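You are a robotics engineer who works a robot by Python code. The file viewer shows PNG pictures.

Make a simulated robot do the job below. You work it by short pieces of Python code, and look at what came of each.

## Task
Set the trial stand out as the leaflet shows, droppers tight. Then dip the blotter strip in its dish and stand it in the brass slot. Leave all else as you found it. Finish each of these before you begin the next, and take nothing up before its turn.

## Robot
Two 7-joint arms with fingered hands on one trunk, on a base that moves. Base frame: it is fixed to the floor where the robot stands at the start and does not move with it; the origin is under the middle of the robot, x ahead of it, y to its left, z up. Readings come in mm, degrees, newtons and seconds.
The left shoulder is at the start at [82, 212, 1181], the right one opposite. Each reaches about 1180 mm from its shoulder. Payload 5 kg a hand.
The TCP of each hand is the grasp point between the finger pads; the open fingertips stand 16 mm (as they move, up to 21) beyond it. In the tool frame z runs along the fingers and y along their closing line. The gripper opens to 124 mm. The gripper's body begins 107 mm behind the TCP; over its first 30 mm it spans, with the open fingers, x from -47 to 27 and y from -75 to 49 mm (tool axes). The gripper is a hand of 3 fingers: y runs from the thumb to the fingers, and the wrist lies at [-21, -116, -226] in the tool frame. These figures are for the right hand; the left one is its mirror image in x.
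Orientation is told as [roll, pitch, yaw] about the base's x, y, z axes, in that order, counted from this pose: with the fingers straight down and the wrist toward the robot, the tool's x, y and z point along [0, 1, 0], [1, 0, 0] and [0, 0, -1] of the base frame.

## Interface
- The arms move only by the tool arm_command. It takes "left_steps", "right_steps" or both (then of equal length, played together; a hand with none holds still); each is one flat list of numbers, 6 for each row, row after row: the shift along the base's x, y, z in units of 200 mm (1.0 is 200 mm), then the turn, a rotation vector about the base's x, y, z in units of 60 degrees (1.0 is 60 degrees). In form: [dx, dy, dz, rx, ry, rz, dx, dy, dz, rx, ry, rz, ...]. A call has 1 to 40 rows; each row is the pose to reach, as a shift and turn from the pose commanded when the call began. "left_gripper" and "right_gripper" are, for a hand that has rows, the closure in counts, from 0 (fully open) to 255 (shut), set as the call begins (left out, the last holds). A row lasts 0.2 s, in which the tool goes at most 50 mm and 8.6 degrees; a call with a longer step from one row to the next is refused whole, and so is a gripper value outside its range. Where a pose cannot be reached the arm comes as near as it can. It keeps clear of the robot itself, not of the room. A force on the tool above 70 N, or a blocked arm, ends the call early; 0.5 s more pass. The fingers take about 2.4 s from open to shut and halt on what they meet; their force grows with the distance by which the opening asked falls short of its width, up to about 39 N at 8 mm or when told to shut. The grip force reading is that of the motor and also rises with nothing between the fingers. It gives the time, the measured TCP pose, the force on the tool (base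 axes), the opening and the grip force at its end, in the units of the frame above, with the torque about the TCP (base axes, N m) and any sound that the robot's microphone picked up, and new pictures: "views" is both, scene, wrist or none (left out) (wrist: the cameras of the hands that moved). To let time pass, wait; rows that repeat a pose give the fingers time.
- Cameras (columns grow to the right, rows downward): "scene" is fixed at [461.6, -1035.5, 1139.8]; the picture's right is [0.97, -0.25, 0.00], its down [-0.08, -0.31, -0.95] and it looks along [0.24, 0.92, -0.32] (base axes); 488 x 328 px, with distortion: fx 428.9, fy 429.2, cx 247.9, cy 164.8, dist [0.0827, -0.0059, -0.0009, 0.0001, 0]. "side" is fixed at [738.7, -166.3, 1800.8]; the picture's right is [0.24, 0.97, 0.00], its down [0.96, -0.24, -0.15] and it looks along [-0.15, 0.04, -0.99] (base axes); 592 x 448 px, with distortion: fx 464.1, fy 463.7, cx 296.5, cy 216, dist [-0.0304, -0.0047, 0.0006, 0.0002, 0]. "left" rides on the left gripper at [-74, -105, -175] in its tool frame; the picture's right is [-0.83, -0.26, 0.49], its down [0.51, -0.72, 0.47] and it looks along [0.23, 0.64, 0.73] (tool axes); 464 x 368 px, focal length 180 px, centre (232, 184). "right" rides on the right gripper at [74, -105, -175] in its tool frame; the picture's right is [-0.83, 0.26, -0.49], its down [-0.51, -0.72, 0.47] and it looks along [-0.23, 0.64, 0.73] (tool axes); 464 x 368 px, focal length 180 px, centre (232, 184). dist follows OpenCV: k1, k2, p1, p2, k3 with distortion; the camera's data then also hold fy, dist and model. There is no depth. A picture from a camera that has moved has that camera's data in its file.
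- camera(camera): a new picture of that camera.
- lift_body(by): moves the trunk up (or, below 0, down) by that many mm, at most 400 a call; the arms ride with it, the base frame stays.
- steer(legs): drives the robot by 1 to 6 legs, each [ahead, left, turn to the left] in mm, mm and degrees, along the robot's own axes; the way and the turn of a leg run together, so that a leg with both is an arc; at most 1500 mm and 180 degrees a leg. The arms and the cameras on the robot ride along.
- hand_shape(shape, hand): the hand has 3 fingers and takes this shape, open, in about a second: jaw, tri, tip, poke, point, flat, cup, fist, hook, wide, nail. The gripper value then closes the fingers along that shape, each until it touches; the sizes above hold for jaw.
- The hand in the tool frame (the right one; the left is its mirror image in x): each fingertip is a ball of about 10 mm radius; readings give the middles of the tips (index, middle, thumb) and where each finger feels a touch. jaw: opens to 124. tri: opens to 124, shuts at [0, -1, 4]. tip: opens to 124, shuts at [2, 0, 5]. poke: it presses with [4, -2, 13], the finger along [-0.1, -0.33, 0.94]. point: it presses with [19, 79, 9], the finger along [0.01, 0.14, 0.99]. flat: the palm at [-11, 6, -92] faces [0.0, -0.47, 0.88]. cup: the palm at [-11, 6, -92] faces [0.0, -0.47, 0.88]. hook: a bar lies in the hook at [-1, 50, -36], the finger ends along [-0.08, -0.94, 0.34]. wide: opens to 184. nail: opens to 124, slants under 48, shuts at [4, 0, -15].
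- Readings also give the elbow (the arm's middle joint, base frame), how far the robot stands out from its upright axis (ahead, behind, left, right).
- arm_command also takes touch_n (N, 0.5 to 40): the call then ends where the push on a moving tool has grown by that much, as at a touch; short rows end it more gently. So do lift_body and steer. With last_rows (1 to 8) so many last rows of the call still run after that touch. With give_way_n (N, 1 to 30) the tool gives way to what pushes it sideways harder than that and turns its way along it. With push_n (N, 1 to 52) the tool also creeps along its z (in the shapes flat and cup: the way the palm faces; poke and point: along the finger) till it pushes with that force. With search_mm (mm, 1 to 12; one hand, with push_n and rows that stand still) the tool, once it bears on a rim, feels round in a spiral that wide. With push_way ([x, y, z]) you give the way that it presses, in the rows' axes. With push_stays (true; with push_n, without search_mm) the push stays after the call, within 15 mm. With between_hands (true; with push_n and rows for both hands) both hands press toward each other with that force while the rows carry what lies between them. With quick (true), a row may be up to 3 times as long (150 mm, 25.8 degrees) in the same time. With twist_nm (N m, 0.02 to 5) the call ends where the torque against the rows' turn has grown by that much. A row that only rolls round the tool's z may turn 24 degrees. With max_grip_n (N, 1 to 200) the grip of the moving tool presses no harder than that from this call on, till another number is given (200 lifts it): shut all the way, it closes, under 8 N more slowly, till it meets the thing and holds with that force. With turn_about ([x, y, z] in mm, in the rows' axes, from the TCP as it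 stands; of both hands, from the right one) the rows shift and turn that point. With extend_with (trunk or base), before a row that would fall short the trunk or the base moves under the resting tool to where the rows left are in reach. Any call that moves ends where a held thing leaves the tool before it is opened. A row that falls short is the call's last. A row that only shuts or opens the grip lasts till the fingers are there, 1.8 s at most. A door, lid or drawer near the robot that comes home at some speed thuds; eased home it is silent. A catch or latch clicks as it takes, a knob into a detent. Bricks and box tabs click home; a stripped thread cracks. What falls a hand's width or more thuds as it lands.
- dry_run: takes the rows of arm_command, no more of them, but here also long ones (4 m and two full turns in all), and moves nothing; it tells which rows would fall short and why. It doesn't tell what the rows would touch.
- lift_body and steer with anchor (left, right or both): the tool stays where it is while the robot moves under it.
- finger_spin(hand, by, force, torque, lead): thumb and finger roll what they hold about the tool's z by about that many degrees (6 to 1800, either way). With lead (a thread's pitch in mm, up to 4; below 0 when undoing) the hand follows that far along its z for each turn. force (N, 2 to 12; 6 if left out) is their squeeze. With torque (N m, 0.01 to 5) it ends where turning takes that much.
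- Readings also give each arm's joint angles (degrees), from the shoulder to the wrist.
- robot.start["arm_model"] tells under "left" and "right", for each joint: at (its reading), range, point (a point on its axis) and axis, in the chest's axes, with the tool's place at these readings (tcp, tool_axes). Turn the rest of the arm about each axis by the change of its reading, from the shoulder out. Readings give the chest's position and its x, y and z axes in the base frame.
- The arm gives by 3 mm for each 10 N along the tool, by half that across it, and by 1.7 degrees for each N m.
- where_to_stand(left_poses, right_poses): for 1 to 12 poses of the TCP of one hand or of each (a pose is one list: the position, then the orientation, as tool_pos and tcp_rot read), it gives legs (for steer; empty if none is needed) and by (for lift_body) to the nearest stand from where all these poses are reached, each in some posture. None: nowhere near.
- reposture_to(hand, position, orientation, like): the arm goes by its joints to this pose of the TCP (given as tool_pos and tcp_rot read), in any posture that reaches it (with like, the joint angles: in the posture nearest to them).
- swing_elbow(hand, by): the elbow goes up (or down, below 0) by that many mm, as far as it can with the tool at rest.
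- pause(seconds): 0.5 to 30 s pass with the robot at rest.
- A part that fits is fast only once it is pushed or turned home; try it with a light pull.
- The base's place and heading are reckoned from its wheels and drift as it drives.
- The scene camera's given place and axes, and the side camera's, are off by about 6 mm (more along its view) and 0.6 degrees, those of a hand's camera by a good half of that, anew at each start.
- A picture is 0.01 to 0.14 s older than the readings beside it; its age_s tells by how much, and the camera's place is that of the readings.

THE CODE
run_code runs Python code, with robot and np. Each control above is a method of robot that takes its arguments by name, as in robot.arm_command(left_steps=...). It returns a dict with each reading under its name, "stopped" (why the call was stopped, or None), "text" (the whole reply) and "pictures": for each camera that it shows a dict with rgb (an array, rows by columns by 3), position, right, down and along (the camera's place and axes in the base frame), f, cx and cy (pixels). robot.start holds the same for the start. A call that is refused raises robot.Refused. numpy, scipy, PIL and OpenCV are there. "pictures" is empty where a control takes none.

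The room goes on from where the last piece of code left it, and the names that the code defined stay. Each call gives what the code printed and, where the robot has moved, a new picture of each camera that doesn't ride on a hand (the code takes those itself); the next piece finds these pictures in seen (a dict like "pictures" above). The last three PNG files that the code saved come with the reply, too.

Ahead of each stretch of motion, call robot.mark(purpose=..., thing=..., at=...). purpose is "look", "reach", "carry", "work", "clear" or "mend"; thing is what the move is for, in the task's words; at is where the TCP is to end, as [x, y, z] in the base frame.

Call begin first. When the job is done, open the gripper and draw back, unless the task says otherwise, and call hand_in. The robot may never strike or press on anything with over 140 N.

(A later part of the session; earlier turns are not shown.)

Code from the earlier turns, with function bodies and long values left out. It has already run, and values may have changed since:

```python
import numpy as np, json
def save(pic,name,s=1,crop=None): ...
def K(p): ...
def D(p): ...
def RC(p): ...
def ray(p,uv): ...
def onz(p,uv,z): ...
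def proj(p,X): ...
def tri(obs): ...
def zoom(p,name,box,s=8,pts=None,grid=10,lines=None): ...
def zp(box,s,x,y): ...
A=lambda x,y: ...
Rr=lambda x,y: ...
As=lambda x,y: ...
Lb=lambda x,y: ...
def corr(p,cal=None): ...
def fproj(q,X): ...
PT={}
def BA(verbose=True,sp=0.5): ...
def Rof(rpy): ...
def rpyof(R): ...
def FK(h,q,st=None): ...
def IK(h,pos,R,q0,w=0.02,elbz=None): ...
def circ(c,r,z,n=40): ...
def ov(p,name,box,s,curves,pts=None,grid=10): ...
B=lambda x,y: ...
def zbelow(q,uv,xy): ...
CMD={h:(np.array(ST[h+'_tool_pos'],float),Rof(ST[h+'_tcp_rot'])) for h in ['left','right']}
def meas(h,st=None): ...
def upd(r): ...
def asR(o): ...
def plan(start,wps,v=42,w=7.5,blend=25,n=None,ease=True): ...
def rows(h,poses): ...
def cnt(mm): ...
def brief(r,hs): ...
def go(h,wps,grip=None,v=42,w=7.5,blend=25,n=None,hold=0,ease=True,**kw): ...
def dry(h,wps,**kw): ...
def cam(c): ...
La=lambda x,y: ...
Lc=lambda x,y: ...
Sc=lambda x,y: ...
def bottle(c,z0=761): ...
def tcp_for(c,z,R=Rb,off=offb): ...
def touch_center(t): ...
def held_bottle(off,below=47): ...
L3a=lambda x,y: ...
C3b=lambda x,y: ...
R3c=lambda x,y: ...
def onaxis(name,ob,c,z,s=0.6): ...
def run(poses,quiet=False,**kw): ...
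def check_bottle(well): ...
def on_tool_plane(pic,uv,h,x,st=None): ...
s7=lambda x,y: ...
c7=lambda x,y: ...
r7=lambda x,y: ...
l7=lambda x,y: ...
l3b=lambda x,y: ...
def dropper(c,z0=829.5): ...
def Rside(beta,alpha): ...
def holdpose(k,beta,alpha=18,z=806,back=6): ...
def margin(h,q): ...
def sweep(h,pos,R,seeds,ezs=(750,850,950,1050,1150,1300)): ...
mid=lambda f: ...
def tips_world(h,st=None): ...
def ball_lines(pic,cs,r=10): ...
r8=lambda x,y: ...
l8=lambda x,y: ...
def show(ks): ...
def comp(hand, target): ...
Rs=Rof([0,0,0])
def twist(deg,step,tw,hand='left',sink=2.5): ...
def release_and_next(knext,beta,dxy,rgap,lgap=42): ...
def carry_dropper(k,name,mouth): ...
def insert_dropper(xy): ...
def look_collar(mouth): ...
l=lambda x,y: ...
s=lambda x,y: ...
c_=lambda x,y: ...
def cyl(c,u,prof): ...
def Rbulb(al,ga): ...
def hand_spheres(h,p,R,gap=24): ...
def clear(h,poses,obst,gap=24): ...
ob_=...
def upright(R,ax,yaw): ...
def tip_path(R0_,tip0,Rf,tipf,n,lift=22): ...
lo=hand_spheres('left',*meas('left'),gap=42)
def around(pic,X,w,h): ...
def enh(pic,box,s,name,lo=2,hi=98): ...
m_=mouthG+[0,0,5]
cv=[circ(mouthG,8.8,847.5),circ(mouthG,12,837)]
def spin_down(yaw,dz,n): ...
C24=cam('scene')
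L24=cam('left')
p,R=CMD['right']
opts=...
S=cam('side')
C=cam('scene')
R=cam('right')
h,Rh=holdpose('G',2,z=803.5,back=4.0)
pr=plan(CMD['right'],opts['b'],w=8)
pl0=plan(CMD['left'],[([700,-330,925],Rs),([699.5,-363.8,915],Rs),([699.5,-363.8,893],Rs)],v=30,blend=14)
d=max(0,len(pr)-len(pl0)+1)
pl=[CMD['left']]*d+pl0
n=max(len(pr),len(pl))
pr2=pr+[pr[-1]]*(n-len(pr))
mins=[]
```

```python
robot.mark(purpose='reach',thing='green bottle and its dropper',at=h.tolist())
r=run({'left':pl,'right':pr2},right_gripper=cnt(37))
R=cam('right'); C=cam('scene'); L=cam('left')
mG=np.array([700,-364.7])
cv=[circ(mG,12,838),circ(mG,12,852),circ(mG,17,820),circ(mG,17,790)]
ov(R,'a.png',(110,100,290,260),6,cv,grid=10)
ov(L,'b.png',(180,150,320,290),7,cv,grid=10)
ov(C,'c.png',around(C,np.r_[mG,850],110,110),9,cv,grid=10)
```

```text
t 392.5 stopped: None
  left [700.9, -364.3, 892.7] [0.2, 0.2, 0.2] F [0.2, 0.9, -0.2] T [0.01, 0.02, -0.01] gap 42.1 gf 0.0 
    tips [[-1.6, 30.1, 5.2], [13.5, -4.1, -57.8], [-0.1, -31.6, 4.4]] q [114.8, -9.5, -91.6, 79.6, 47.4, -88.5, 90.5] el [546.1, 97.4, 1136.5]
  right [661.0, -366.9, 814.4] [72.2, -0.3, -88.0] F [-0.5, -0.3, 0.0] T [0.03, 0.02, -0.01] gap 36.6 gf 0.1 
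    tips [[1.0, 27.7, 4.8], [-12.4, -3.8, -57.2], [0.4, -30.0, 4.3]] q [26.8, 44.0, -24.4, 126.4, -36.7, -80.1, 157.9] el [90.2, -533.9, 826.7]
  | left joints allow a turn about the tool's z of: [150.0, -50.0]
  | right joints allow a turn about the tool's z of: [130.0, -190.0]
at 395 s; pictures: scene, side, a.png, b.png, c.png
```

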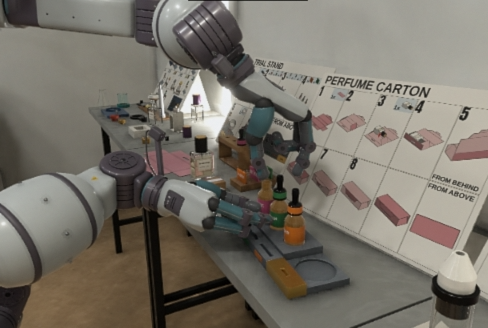

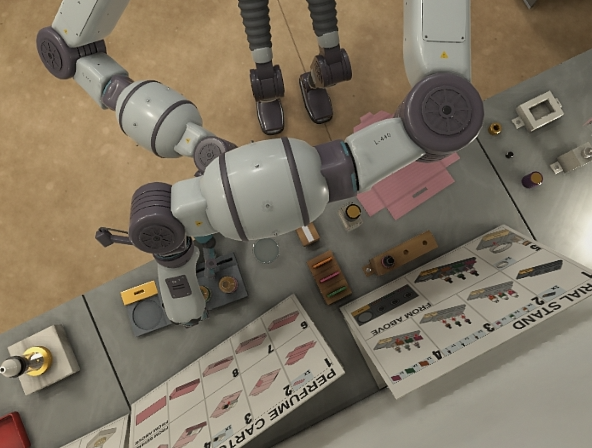

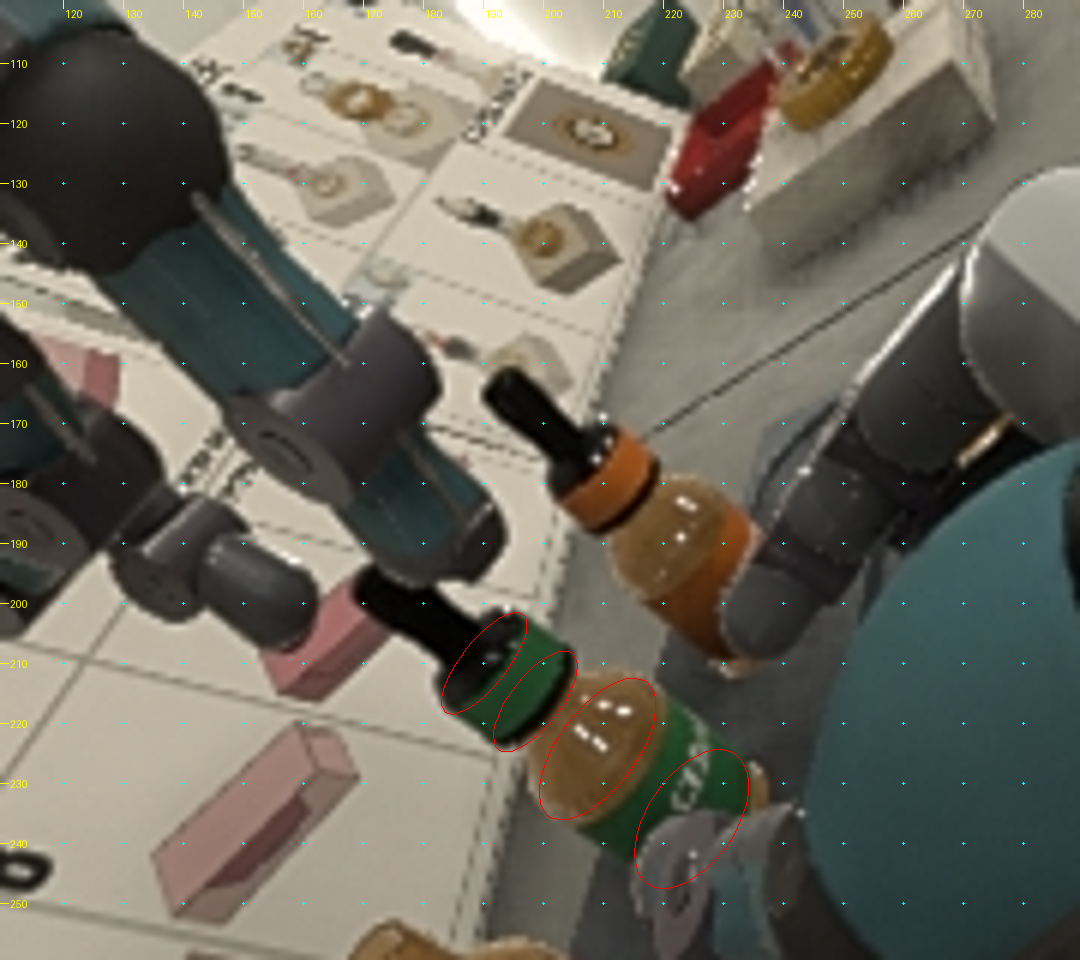

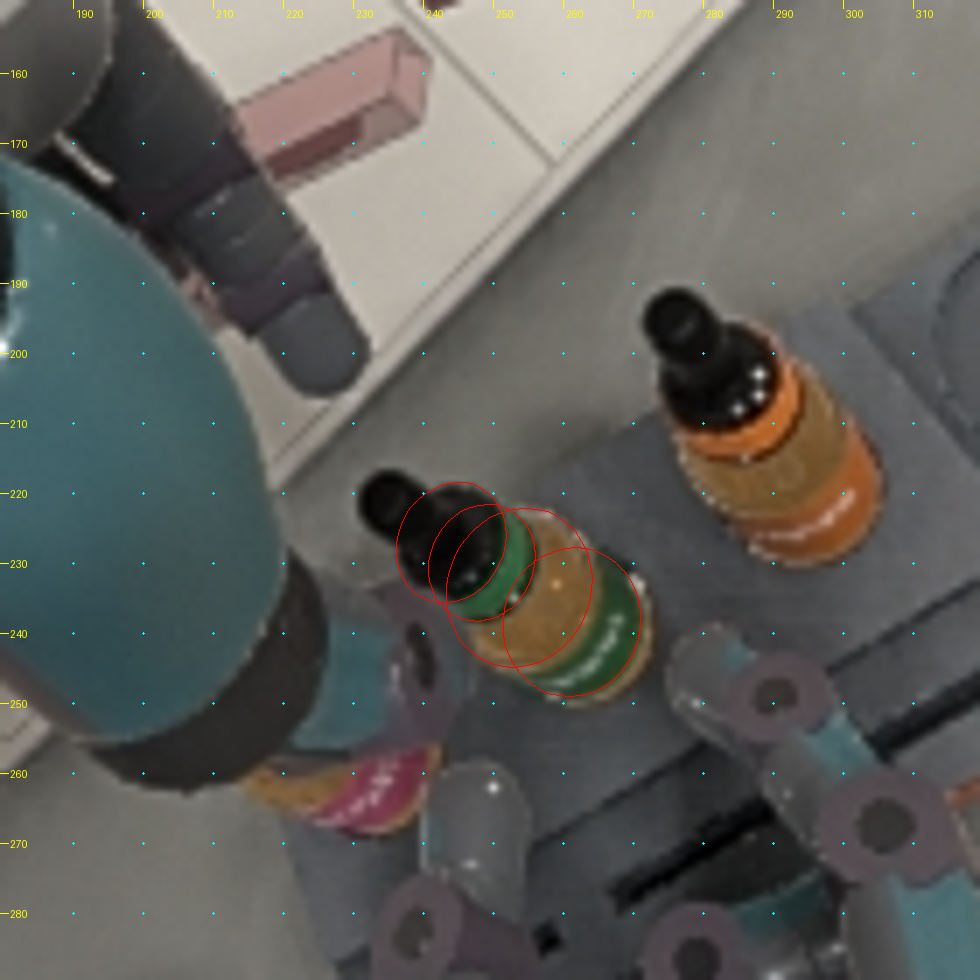

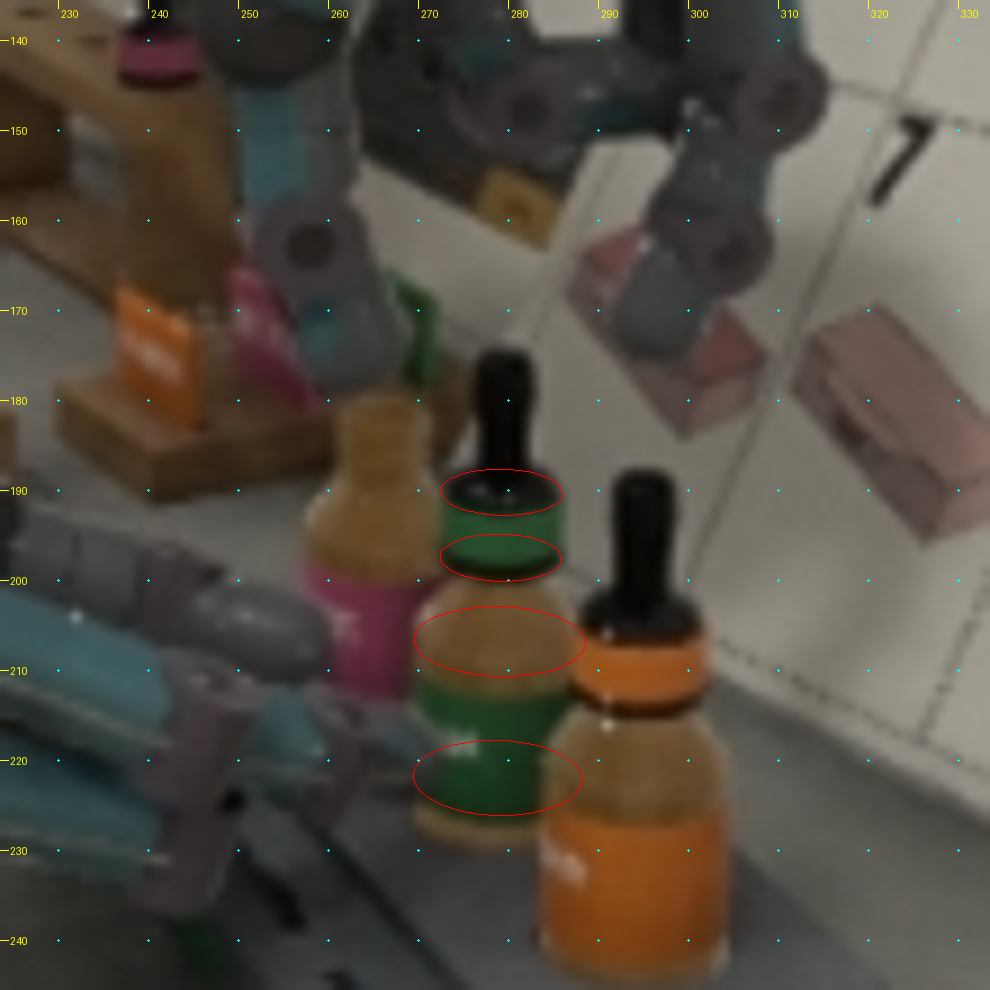

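```python
print(h,PT['mG'])
robot.mark(purpose='reach',thing='green bottle and its dropper',at=h.tolist())
pr=plan(CMD['right'],[(comp('right',h),Rh)],n=6); pl=plan(CMD['left'],[(comp('left',[700.4,-364.1,853]),Rs)],n=6)
r=run({'left':pl,'right':pr},touch_n=6)
if not r['stopped']:
    r=run({'right':[CMD['right']]*2},right_gripper=255,max_grip_n=10)
    R=cam('right'); C=cam('scene'); L=cam('left')
    ov(R,'a.png',(130,130,270,260),7,cv,grid=10)
    ov(L,'b.png',(180,150,320,290),7,cv,grid=10)
    ov(C,'c.png',around(C,np.r_[mG,840],90,90),11,cv,grid=10)
```

```text
[ 696.59809137 -365.43276558  804.73606798] [ 700.4 -365.3  847.3]
t 398.1 stopped: None
  left [700.0, -363.7, 852.3] [0.2, 0.2, 0.2] F [0.8, 0.4, 0.2] T [0.02, 0.0, 0.01] gap 42.1 gf 0.0 
    tips [[-1.6, 30.1, 5.2], [13.5, -4.1, -57.8], [-0.1, -31.6, 4.4]] q [112.0, -9.5, -93.4, 79.0, 44.9, -86.8, 91.5] el [541.5, 97.4, 1109.0]
  right [695.4, -365.2, 807.0] [72.3, -0.3, -87.9] F [0.1, -0.5, 0.6] T [0.02, 0.0, 0.0] gap 36.6 gf 0.0 
    tips [[1.0, 27.7, 4.8], [-12.4, -3.8, -57.2], [0.4, -30.0, 4.3]] q [29.1, 38.5, -22.1, 121.6, -37.4, -75.8, 153.9] el [100.8, -497.9, 798.7]
  | right_touch: [-, -, [1.1, -46.0, -7.8]]
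  | left joints allow a turn about the tool's z of: [150.0, -50.0]
  | right joints allow a turn about the tool's z of: [140.0, -190.0]
t 400.1 stopped: None
  right [695.3, -365.1, 806.9] [72.3, -0.3, -87.9] F [-0.1, 0.2, -0.8] T [0.02, -0.01, -0.03] gap 29.4 gf 9.9 
    tips [[1.6, 24.2, 4.8], [-11.6, -4.2, -66.5], [0.6, -24.2, 3.1]] q [29.1, 38.5, -22.1, 121.7, -37.4, -75.8, 153.9] el [100.8, -497.9, 798.7]
  | left_mean force: [-0.25, -0.14, -0.08]
  | right_mean force: [-0.07, 0.48, 0.01]
  | right_touch: [[1.5, 16.9, 5.6], -, [0.5, -16.4, 3.2]]
  | right joints allow a turn about the tool's z of: [140.0, -190.0]
at 403 s; pictures: scene, side, a.png, b.png, c.png
```

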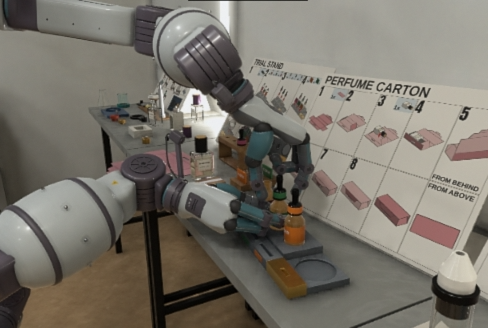

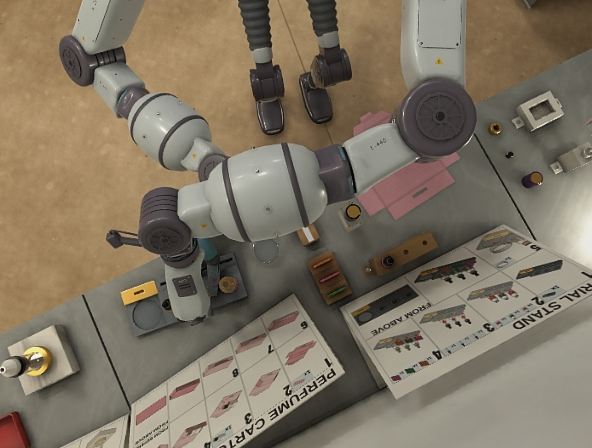

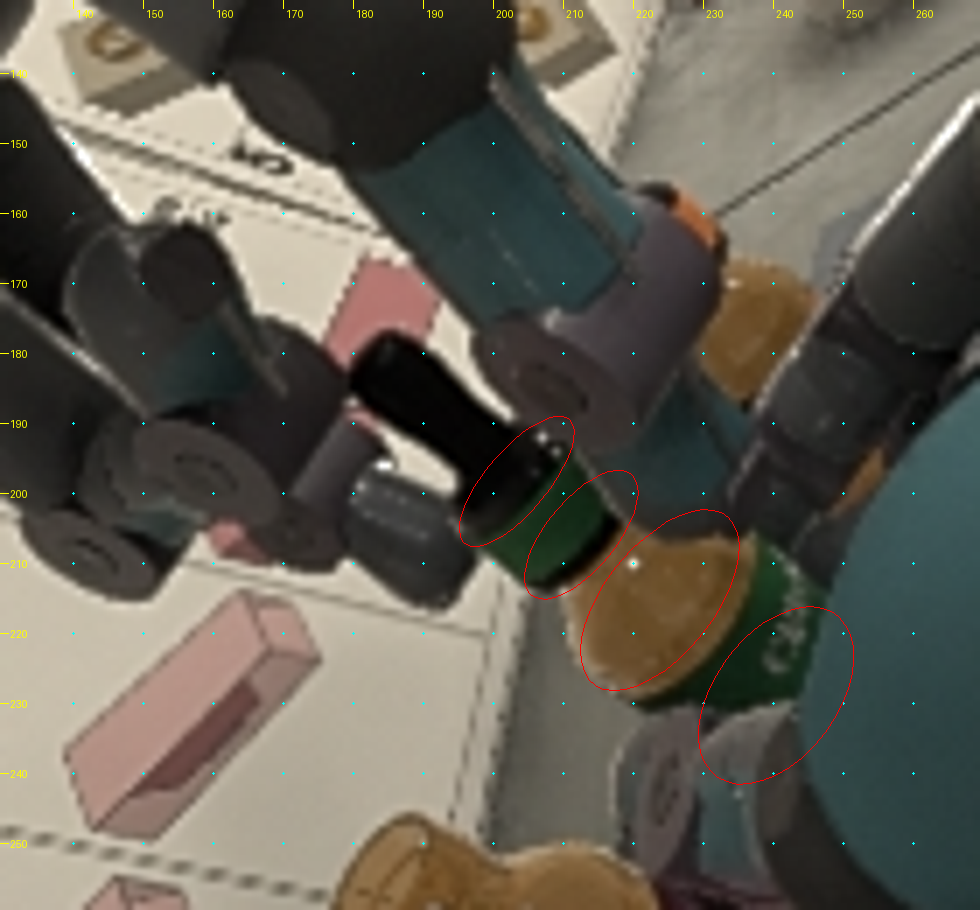

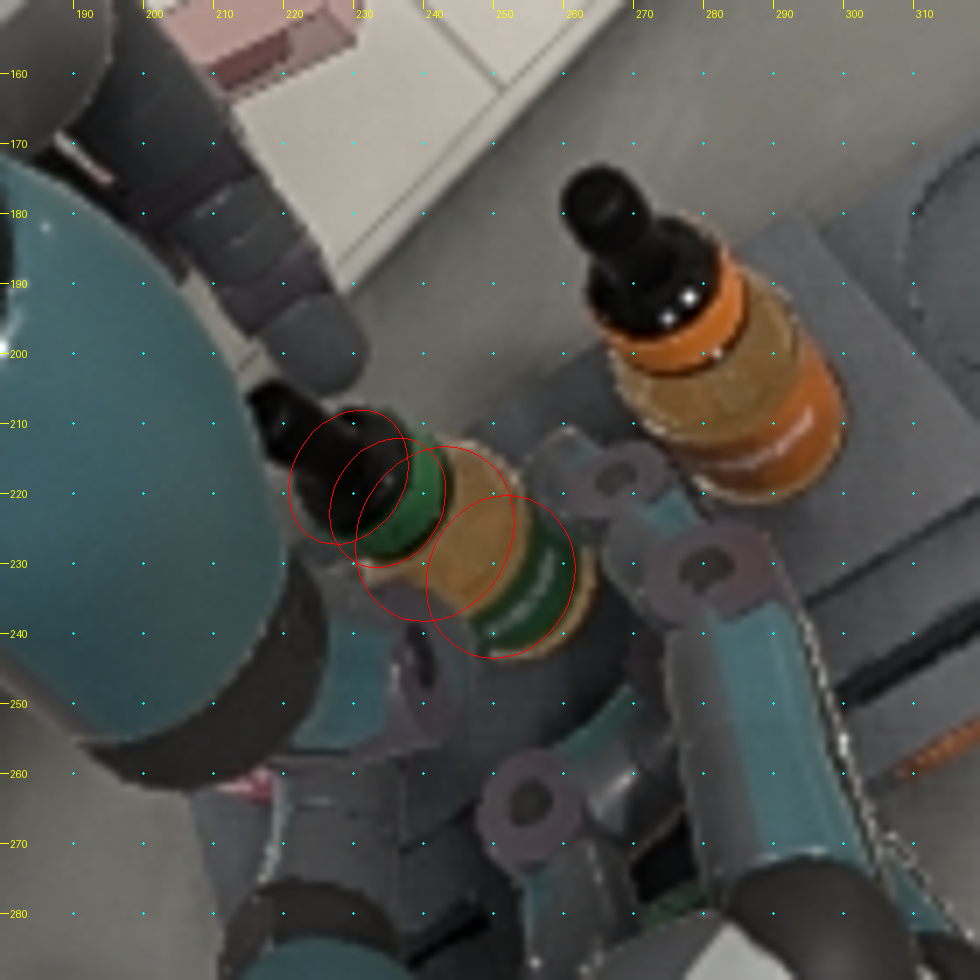

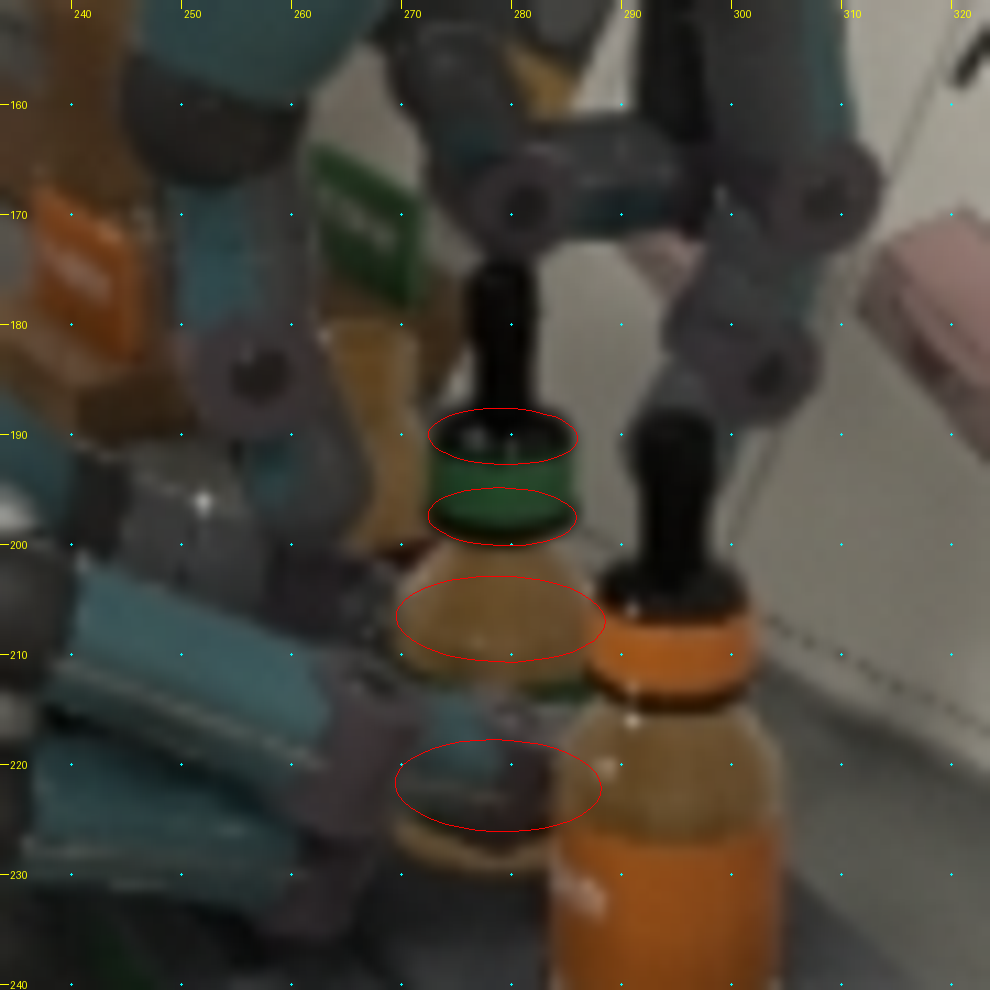

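```python
robot.mark(purpose='work',thing='green dropper',at=[700.4,-364.1,850])
r=run({'left':[CMD['left']]*2},left_gripper=255,max_grip_n=9)
```

```text
t 405.8 stopped: None
  left [699.9, -363.5, 852.2] [0.2, 0.2, 0.2] F [-0.5, -0.6, 0.2] T [0.01, 0.01, 0.03] gap 20.8 gf 8.7 
    tips [[-3.0, 20.1, 4.6], [11.6, -3.6, -66.3], [-0.6, -18.4, 3.1]] q [112.0, -9.5, -93.4, 79.0, 44.9, -86.7, 91.5] el [540.6, 96.2, 1110.1]
  | left_mean force: [-0.11, 0.12, 0.06]
  | left_touch: [[-3.1, 11.9, 4.6], -, [-2.0, -11.6, 3.5]]
  | right_mean force: [0.23, 0.13, 0.05]
  | right_touch: [[1.7, 17.1, 4.8], -, [0.0, -15.5, 3.1]]
  | left joints allow a turn about the tool's z of: [150.0, -50.0]
at 406 s; pictures: scene, side
```

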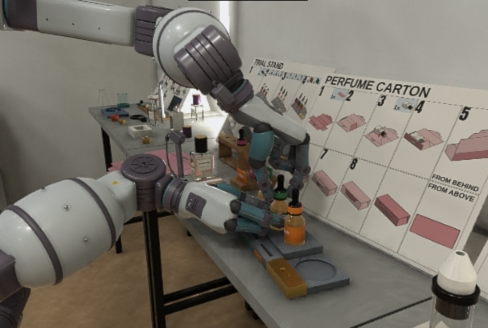

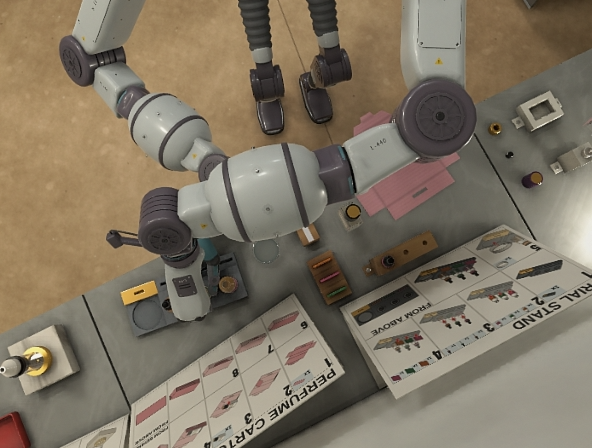

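```python
r=upd(robot.finger_spin(hand='left',by=900,force=9,torque=0.08,lead=2.5)); brief(r,['left','right']); CMD['left']=meas('left')
R=cam('right'); C=cam('scene')
cv=[circ(mG,12,838),circ(mG,12,834),circ(mG,17,820)]
ov(R,'a.png',(160,160,260,250),10,cv,grid=10)
ov(C,'c.png',around(C,np.r_[mG,840],80,80),12,cv,grid=10)
```

```text
t 423.3 stopped: the twist at the wrist rose to the torque asked for
  left [701.5, -364.4, 851.5] [0.2, 0.2, 0.2] F [0.4, 0.6, -0.5] T [0.02, 0.03, 0.01] gap 17.0 gf 0.1 
    tips [[-12.0, 20.3, 5.3], [11.8, -3.6, -62.0], [8.6, -20.0, 4.4]] q [112.0, -9.5, -93.5, 78.9, 44.8, -86.7, 91.4] el [542.9, 97.0, 1110.0]
  right [695.5, -365.1, 807.1] [72.3, -0.3, -87.9] F [0.6, 0.2, 1.2] T [0.01, -0.01, -0.01] gap 28.4 gf 9.4 
    tips [[1.8, 22.5, 4.7], [-11.8, -2.5, -71.1], [-0.1, -25.5, 4.3]] q [29.2, 38.5, -22.1, 121.6, -37.3, -75.8, 153.9] el [100.8, -497.9, 798.7]
  | right_touch: [[1.4, 15.8, 5.8], -, [0.5, -16.6, 3.4]]
  | fingers rolled: 259.0
  | strokes: 6
at 425 s; pictures: scene, side, a.png, c.png
```

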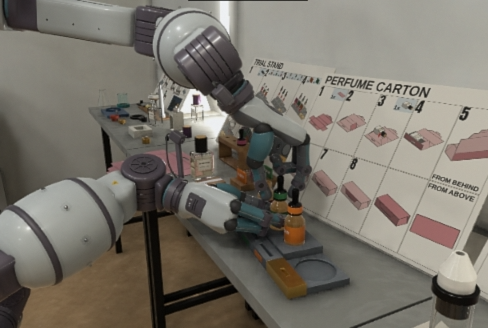

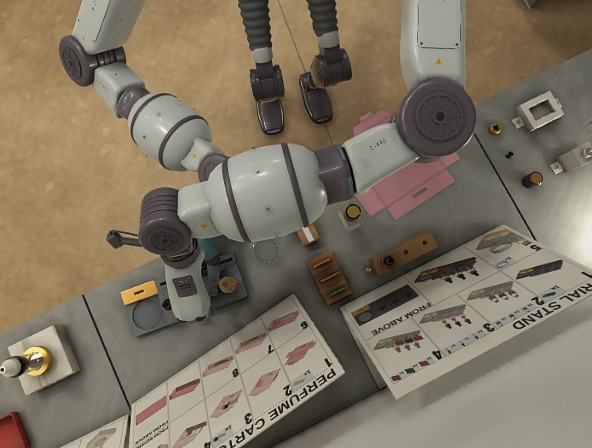

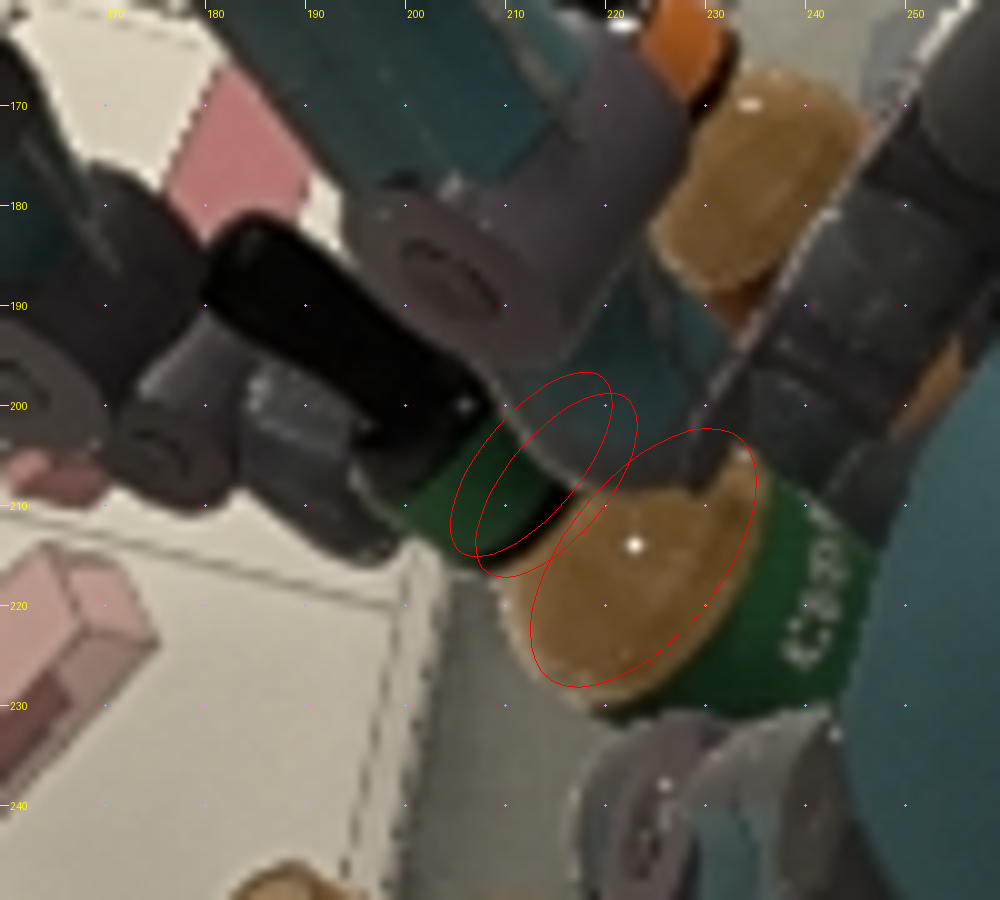

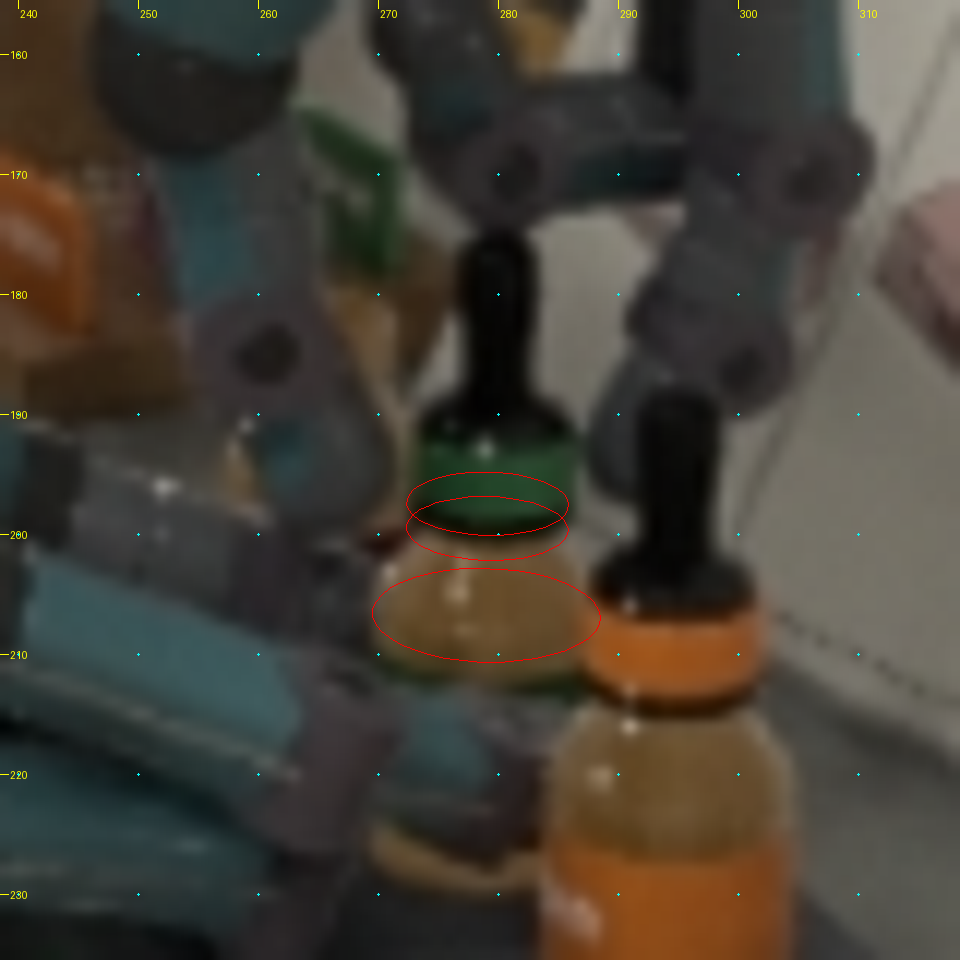

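```python
r=upd(robot.finger_spin(hand='left',by=720,force=9,torque=0.14,lead=2.5)); brief(r,['left','right']); CMD['left']=meas('left')
R=cam('right'); C=cam('scene')
ov(R,'a.png',(160,160,260,250),10,cv,grid=10)
ov(C,'c.png',around(C,np.r_[mG,840],80,80),12,cv,grid=10)
```

```text
t 473.6 stopped: the twist at the wrist rose to the torque asked for
  left [701.3, -363.0, 848.0] [0.6, -0.2, -53.6] F [1.1, 0.5, 0.6] T [-0.05, -0.01, -0.02] gap 27.2 gf 0.0 
    tips [[-1.6, 23.6, 4.9], [13.3, -3.9, -57.4], [-0.3, -25.2, 3.9]] q [110.8, -0.2, -91.1, 81.7, 59.1, -55.8, 35.4] el [552.8, 175.3, 1101.1]
  right [695.5, -365.0, 806.6] [72.3, -0.3, -87.9] F [0.0, 1.3, 0.7] T [0.03, -0.02, -0.02] gap 29.0 gf 10.2 
    tips [[1.4, 24.5, 5.0], [-11.8, -2.5, -71.1], [1.1, -23.4, 2.9]] q [29.2, 38.5, -22.1, 121.7, -37.3, -75.8, 153.8] el [100.8, -497.9, 798.7]
  | left_mean force: [0.28, 0.02, 0.46]
  | left_touch: [-, [7.2, 0.0, -31.2], -]
  | right_mean force: [-0.38, 0.91, -0.01]
  | right_touch: [[1.8, 16.9, 5.1], -, [0.7, -15.9, 3.2]]
  | fingers rolled: 477.0
  | strokes: 14
at 475 s; pictures: scene, side, a.png, c.png
```

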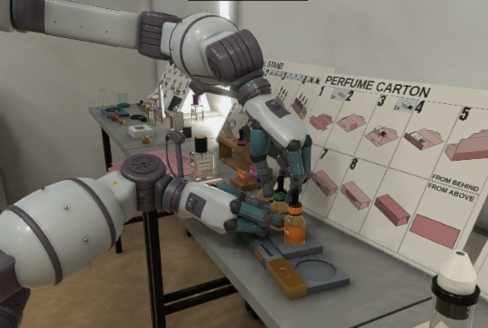

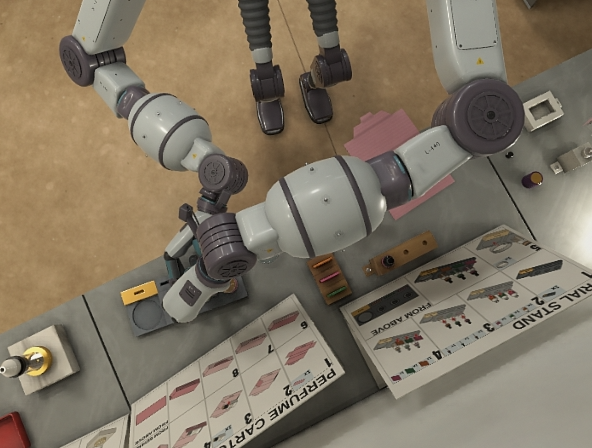

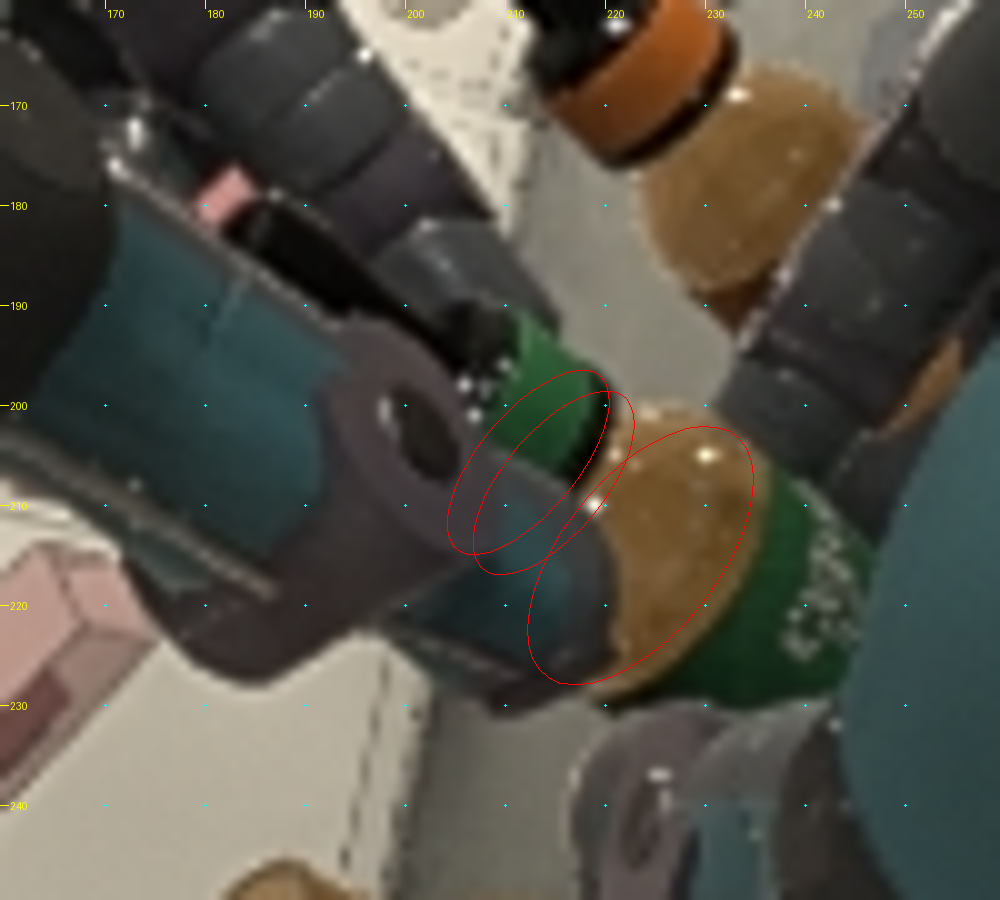

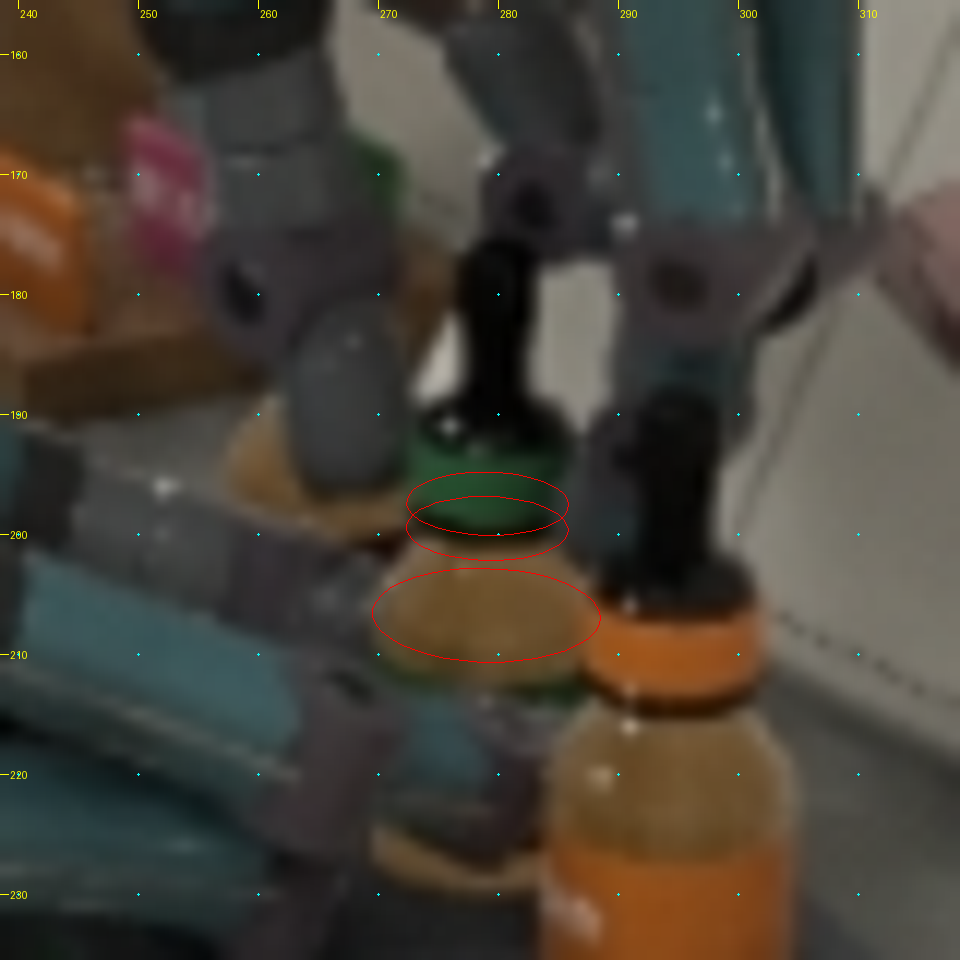

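```python
C=cam('scene'); q=corr(C)
cv=[]
for c in [(700.3,-365.2),(706.8,-424.8)]:
    cv+= [circ(c,12,834),circ(c,12,849),circ(c,5,876)]
ov(C,'a.png',(262,165,312,225),18,cv,grid=5)
rgb=np.asarray(C['rgb']).astype(float)
for u,rng in [(279,range(171,206)),(295,range(184,219))]:
    print(u,[(v,int(rgb[v,u-1:u+2].mean())) for v in rng])
for c in [(700.3,-365.2),(706.8,-424.8)]:
    print([proj(q,circ(c,12,z))[:,1].max().round(2) for z in (834,836,838)],[proj(q,circ(c,3,z))[:,1].min().round(2) for z in (876,878,880)])
```

```text
279 [(171, 59), (172, 55), (173, 54), (174, 55), (175, 51), (176, 20), (177, 12), (178, 12), (179, 8), (180, 7), (181, 6), (182, 6), (183, 7), (184, 9), (185, 9), (186, 9), (187, 8), (188, 7), (189, 4), (190, 3), (191, 14), (192, 38), (193, 33), (194, 42), (195, 51), (196, 48), (197, 46), (198, 47), (199, 41), (200, 17), (201, 39), (202, 80), (203, 80), (204, 77), (205, 76)]
295 [(184, 47), (185, 41), (186, 35), (187, 36), (188, 26), (189, 16), (190, 18), (191, 14), (192, 13), (193, 12), (194, 11), (195, 8), (196, 9), (197, 8), (198, 7), (199, 7), (200, 7), (201, 7), (202, 5), (203, 8), (204, 11), (205, 22), (206, 25), (207, 37), (208, 82), (209, 90), (210, 87), (211, 87), (212, 87), (213, 80), (214, 39), (215, 27), (216, 77), (217, 84), (218, 82)]
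[np.float64(202.3), np.float64(201.26), np.float64(200.21)] [np.float64(176.94), np.float64(175.87), np.float64(174.8)]
[np.float64(216.03), np.float64(214.91), np.float64(213.8)] [np.float64(188.69), np.float64(187.56), np.float64(186.42)]
at 480 s; pictures: a.png
```

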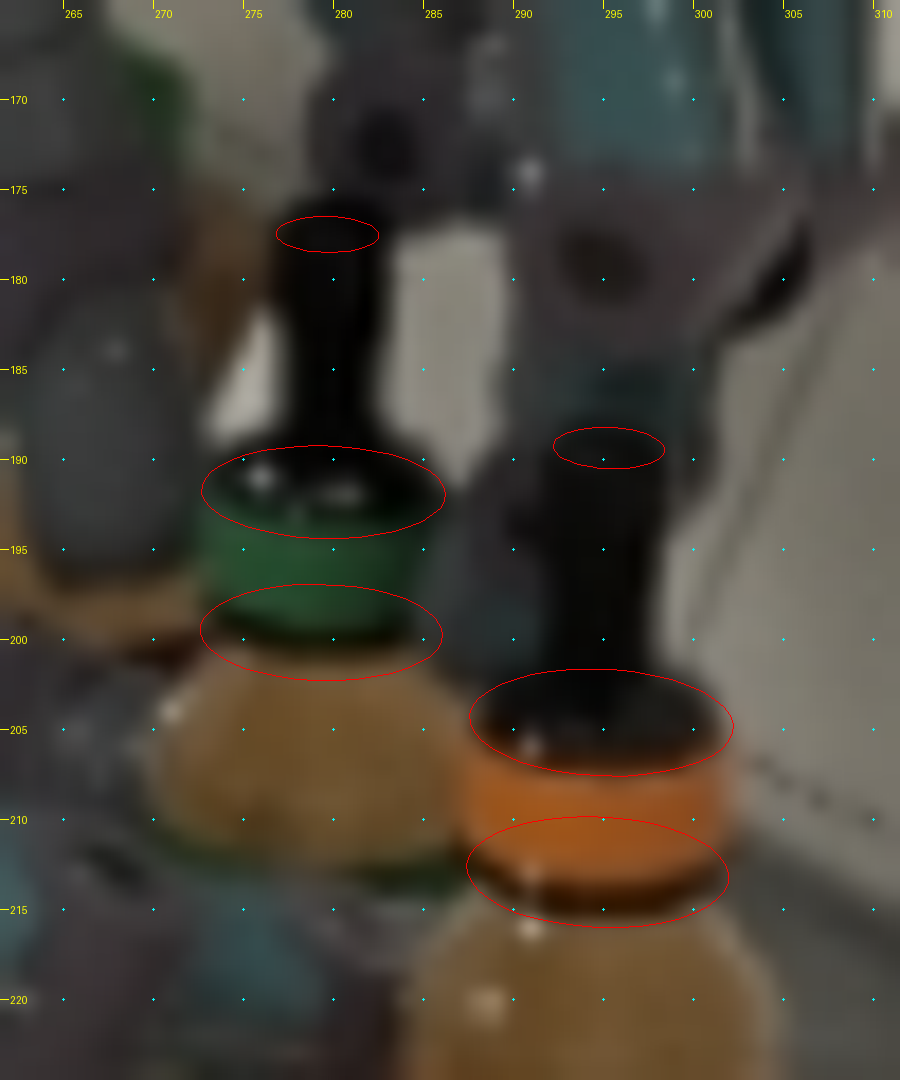

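```python
p,Rl=CMD['left']
r=run({'left':[(p+[-0.3,-0.6,2.2],Rl)]*2,'right':[CMD['right']]*2},left_gripper=255,right_gripper=255,max_grip_n=26)
r=twist(50,2.5,0.25)
R=cam('right'); C=cam('scene')
ov(R,'b.png',(160,160,260,250),10,[circ(mG,12,835)],grid=10)
ov(C,'a.png',(262,165,312,225),18,cv,grid=5)
```

```text
t 484.8 stopped: None
  left [700.3, -363.8, 849.8] [0.6, -0.2, -53.6] F [0.5, -1.6, -0.1] T [0.0, 0.01, 0.0] gap 21.3 gf 26.0 
    tips [[-1.6, 19.4, 5.1], [12.6, -5.5, -59.5], [-0.1, -19.7, 3.7]] q [110.9, -0.3, -91.0, 81.7, 59.2, -55.9, 35.3] el [556.0, 173.7, 1097.2]
  right [695.6, -364.9, 807.3] [72.3, -0.3, -87.9] F [-0.3, 0.3, 0.5] T [-0.01, 0.0, 0.03] gap 27.0 gf 25.8 
    tips [[2.0, 23.2, 5.0], [-11.8, -2.5, -71.1], [0.6, -22.9, 2.6]] q [29.2, 38.5, -22.0, 121.7, -37.3, -75.8, 153.8] el [100.8, -497.9, 798.7]
  | left_touch: [[-1.9, 11.8, 4.2], -, [-0.2, -11.6, 3.6]]
  | right_touch: [[2.1, 15.3, 4.3], -, [0.5, -16.1, 3.4]]
  | left joints allow a turn about the tool's z of: [90.0, -100.0]
  | right joints allow a turn about the tool's z of: [140.0, -190.0]
t 489.7 stopped: None
  left [697.6, -364.5, 850.1] [0.2, -0.4, -103.6] F [-7.3, 2.1, 2.7] T [0.0, 0.04, 0.01] gap 8.8 gf 0.1 
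    tips [[-4.6, 5.9, 2.4], [13.3, -3.0, -64.8], [-3.7, -9.0, 0.8]] q [108.7, -4.4, -85.5, 63.9, 100.7, -59.7, -42.6] el [544.5, 140.8, 1088.4]
  | left_touch: [[3.5, 2.8, 3.7], -, [2.4, -5.4, 3.6]]
  | right_touch: [[1.3, 17.3, 5.2], -, [2.4, -14.7, 2.9]]
  | left joints allow a turn about the tool's z of: [40.0, -150.0]
  right [10.1, -2.1, 1.1] [0.11, 0.09, -0.07] 25.5 [[2.0, 23.2, 5.0], [-11.8, -2.5, -71.1], [3.0, -23.6, 3.1]]
at 492 s; pictures: scene, side, b.png, a.png
```

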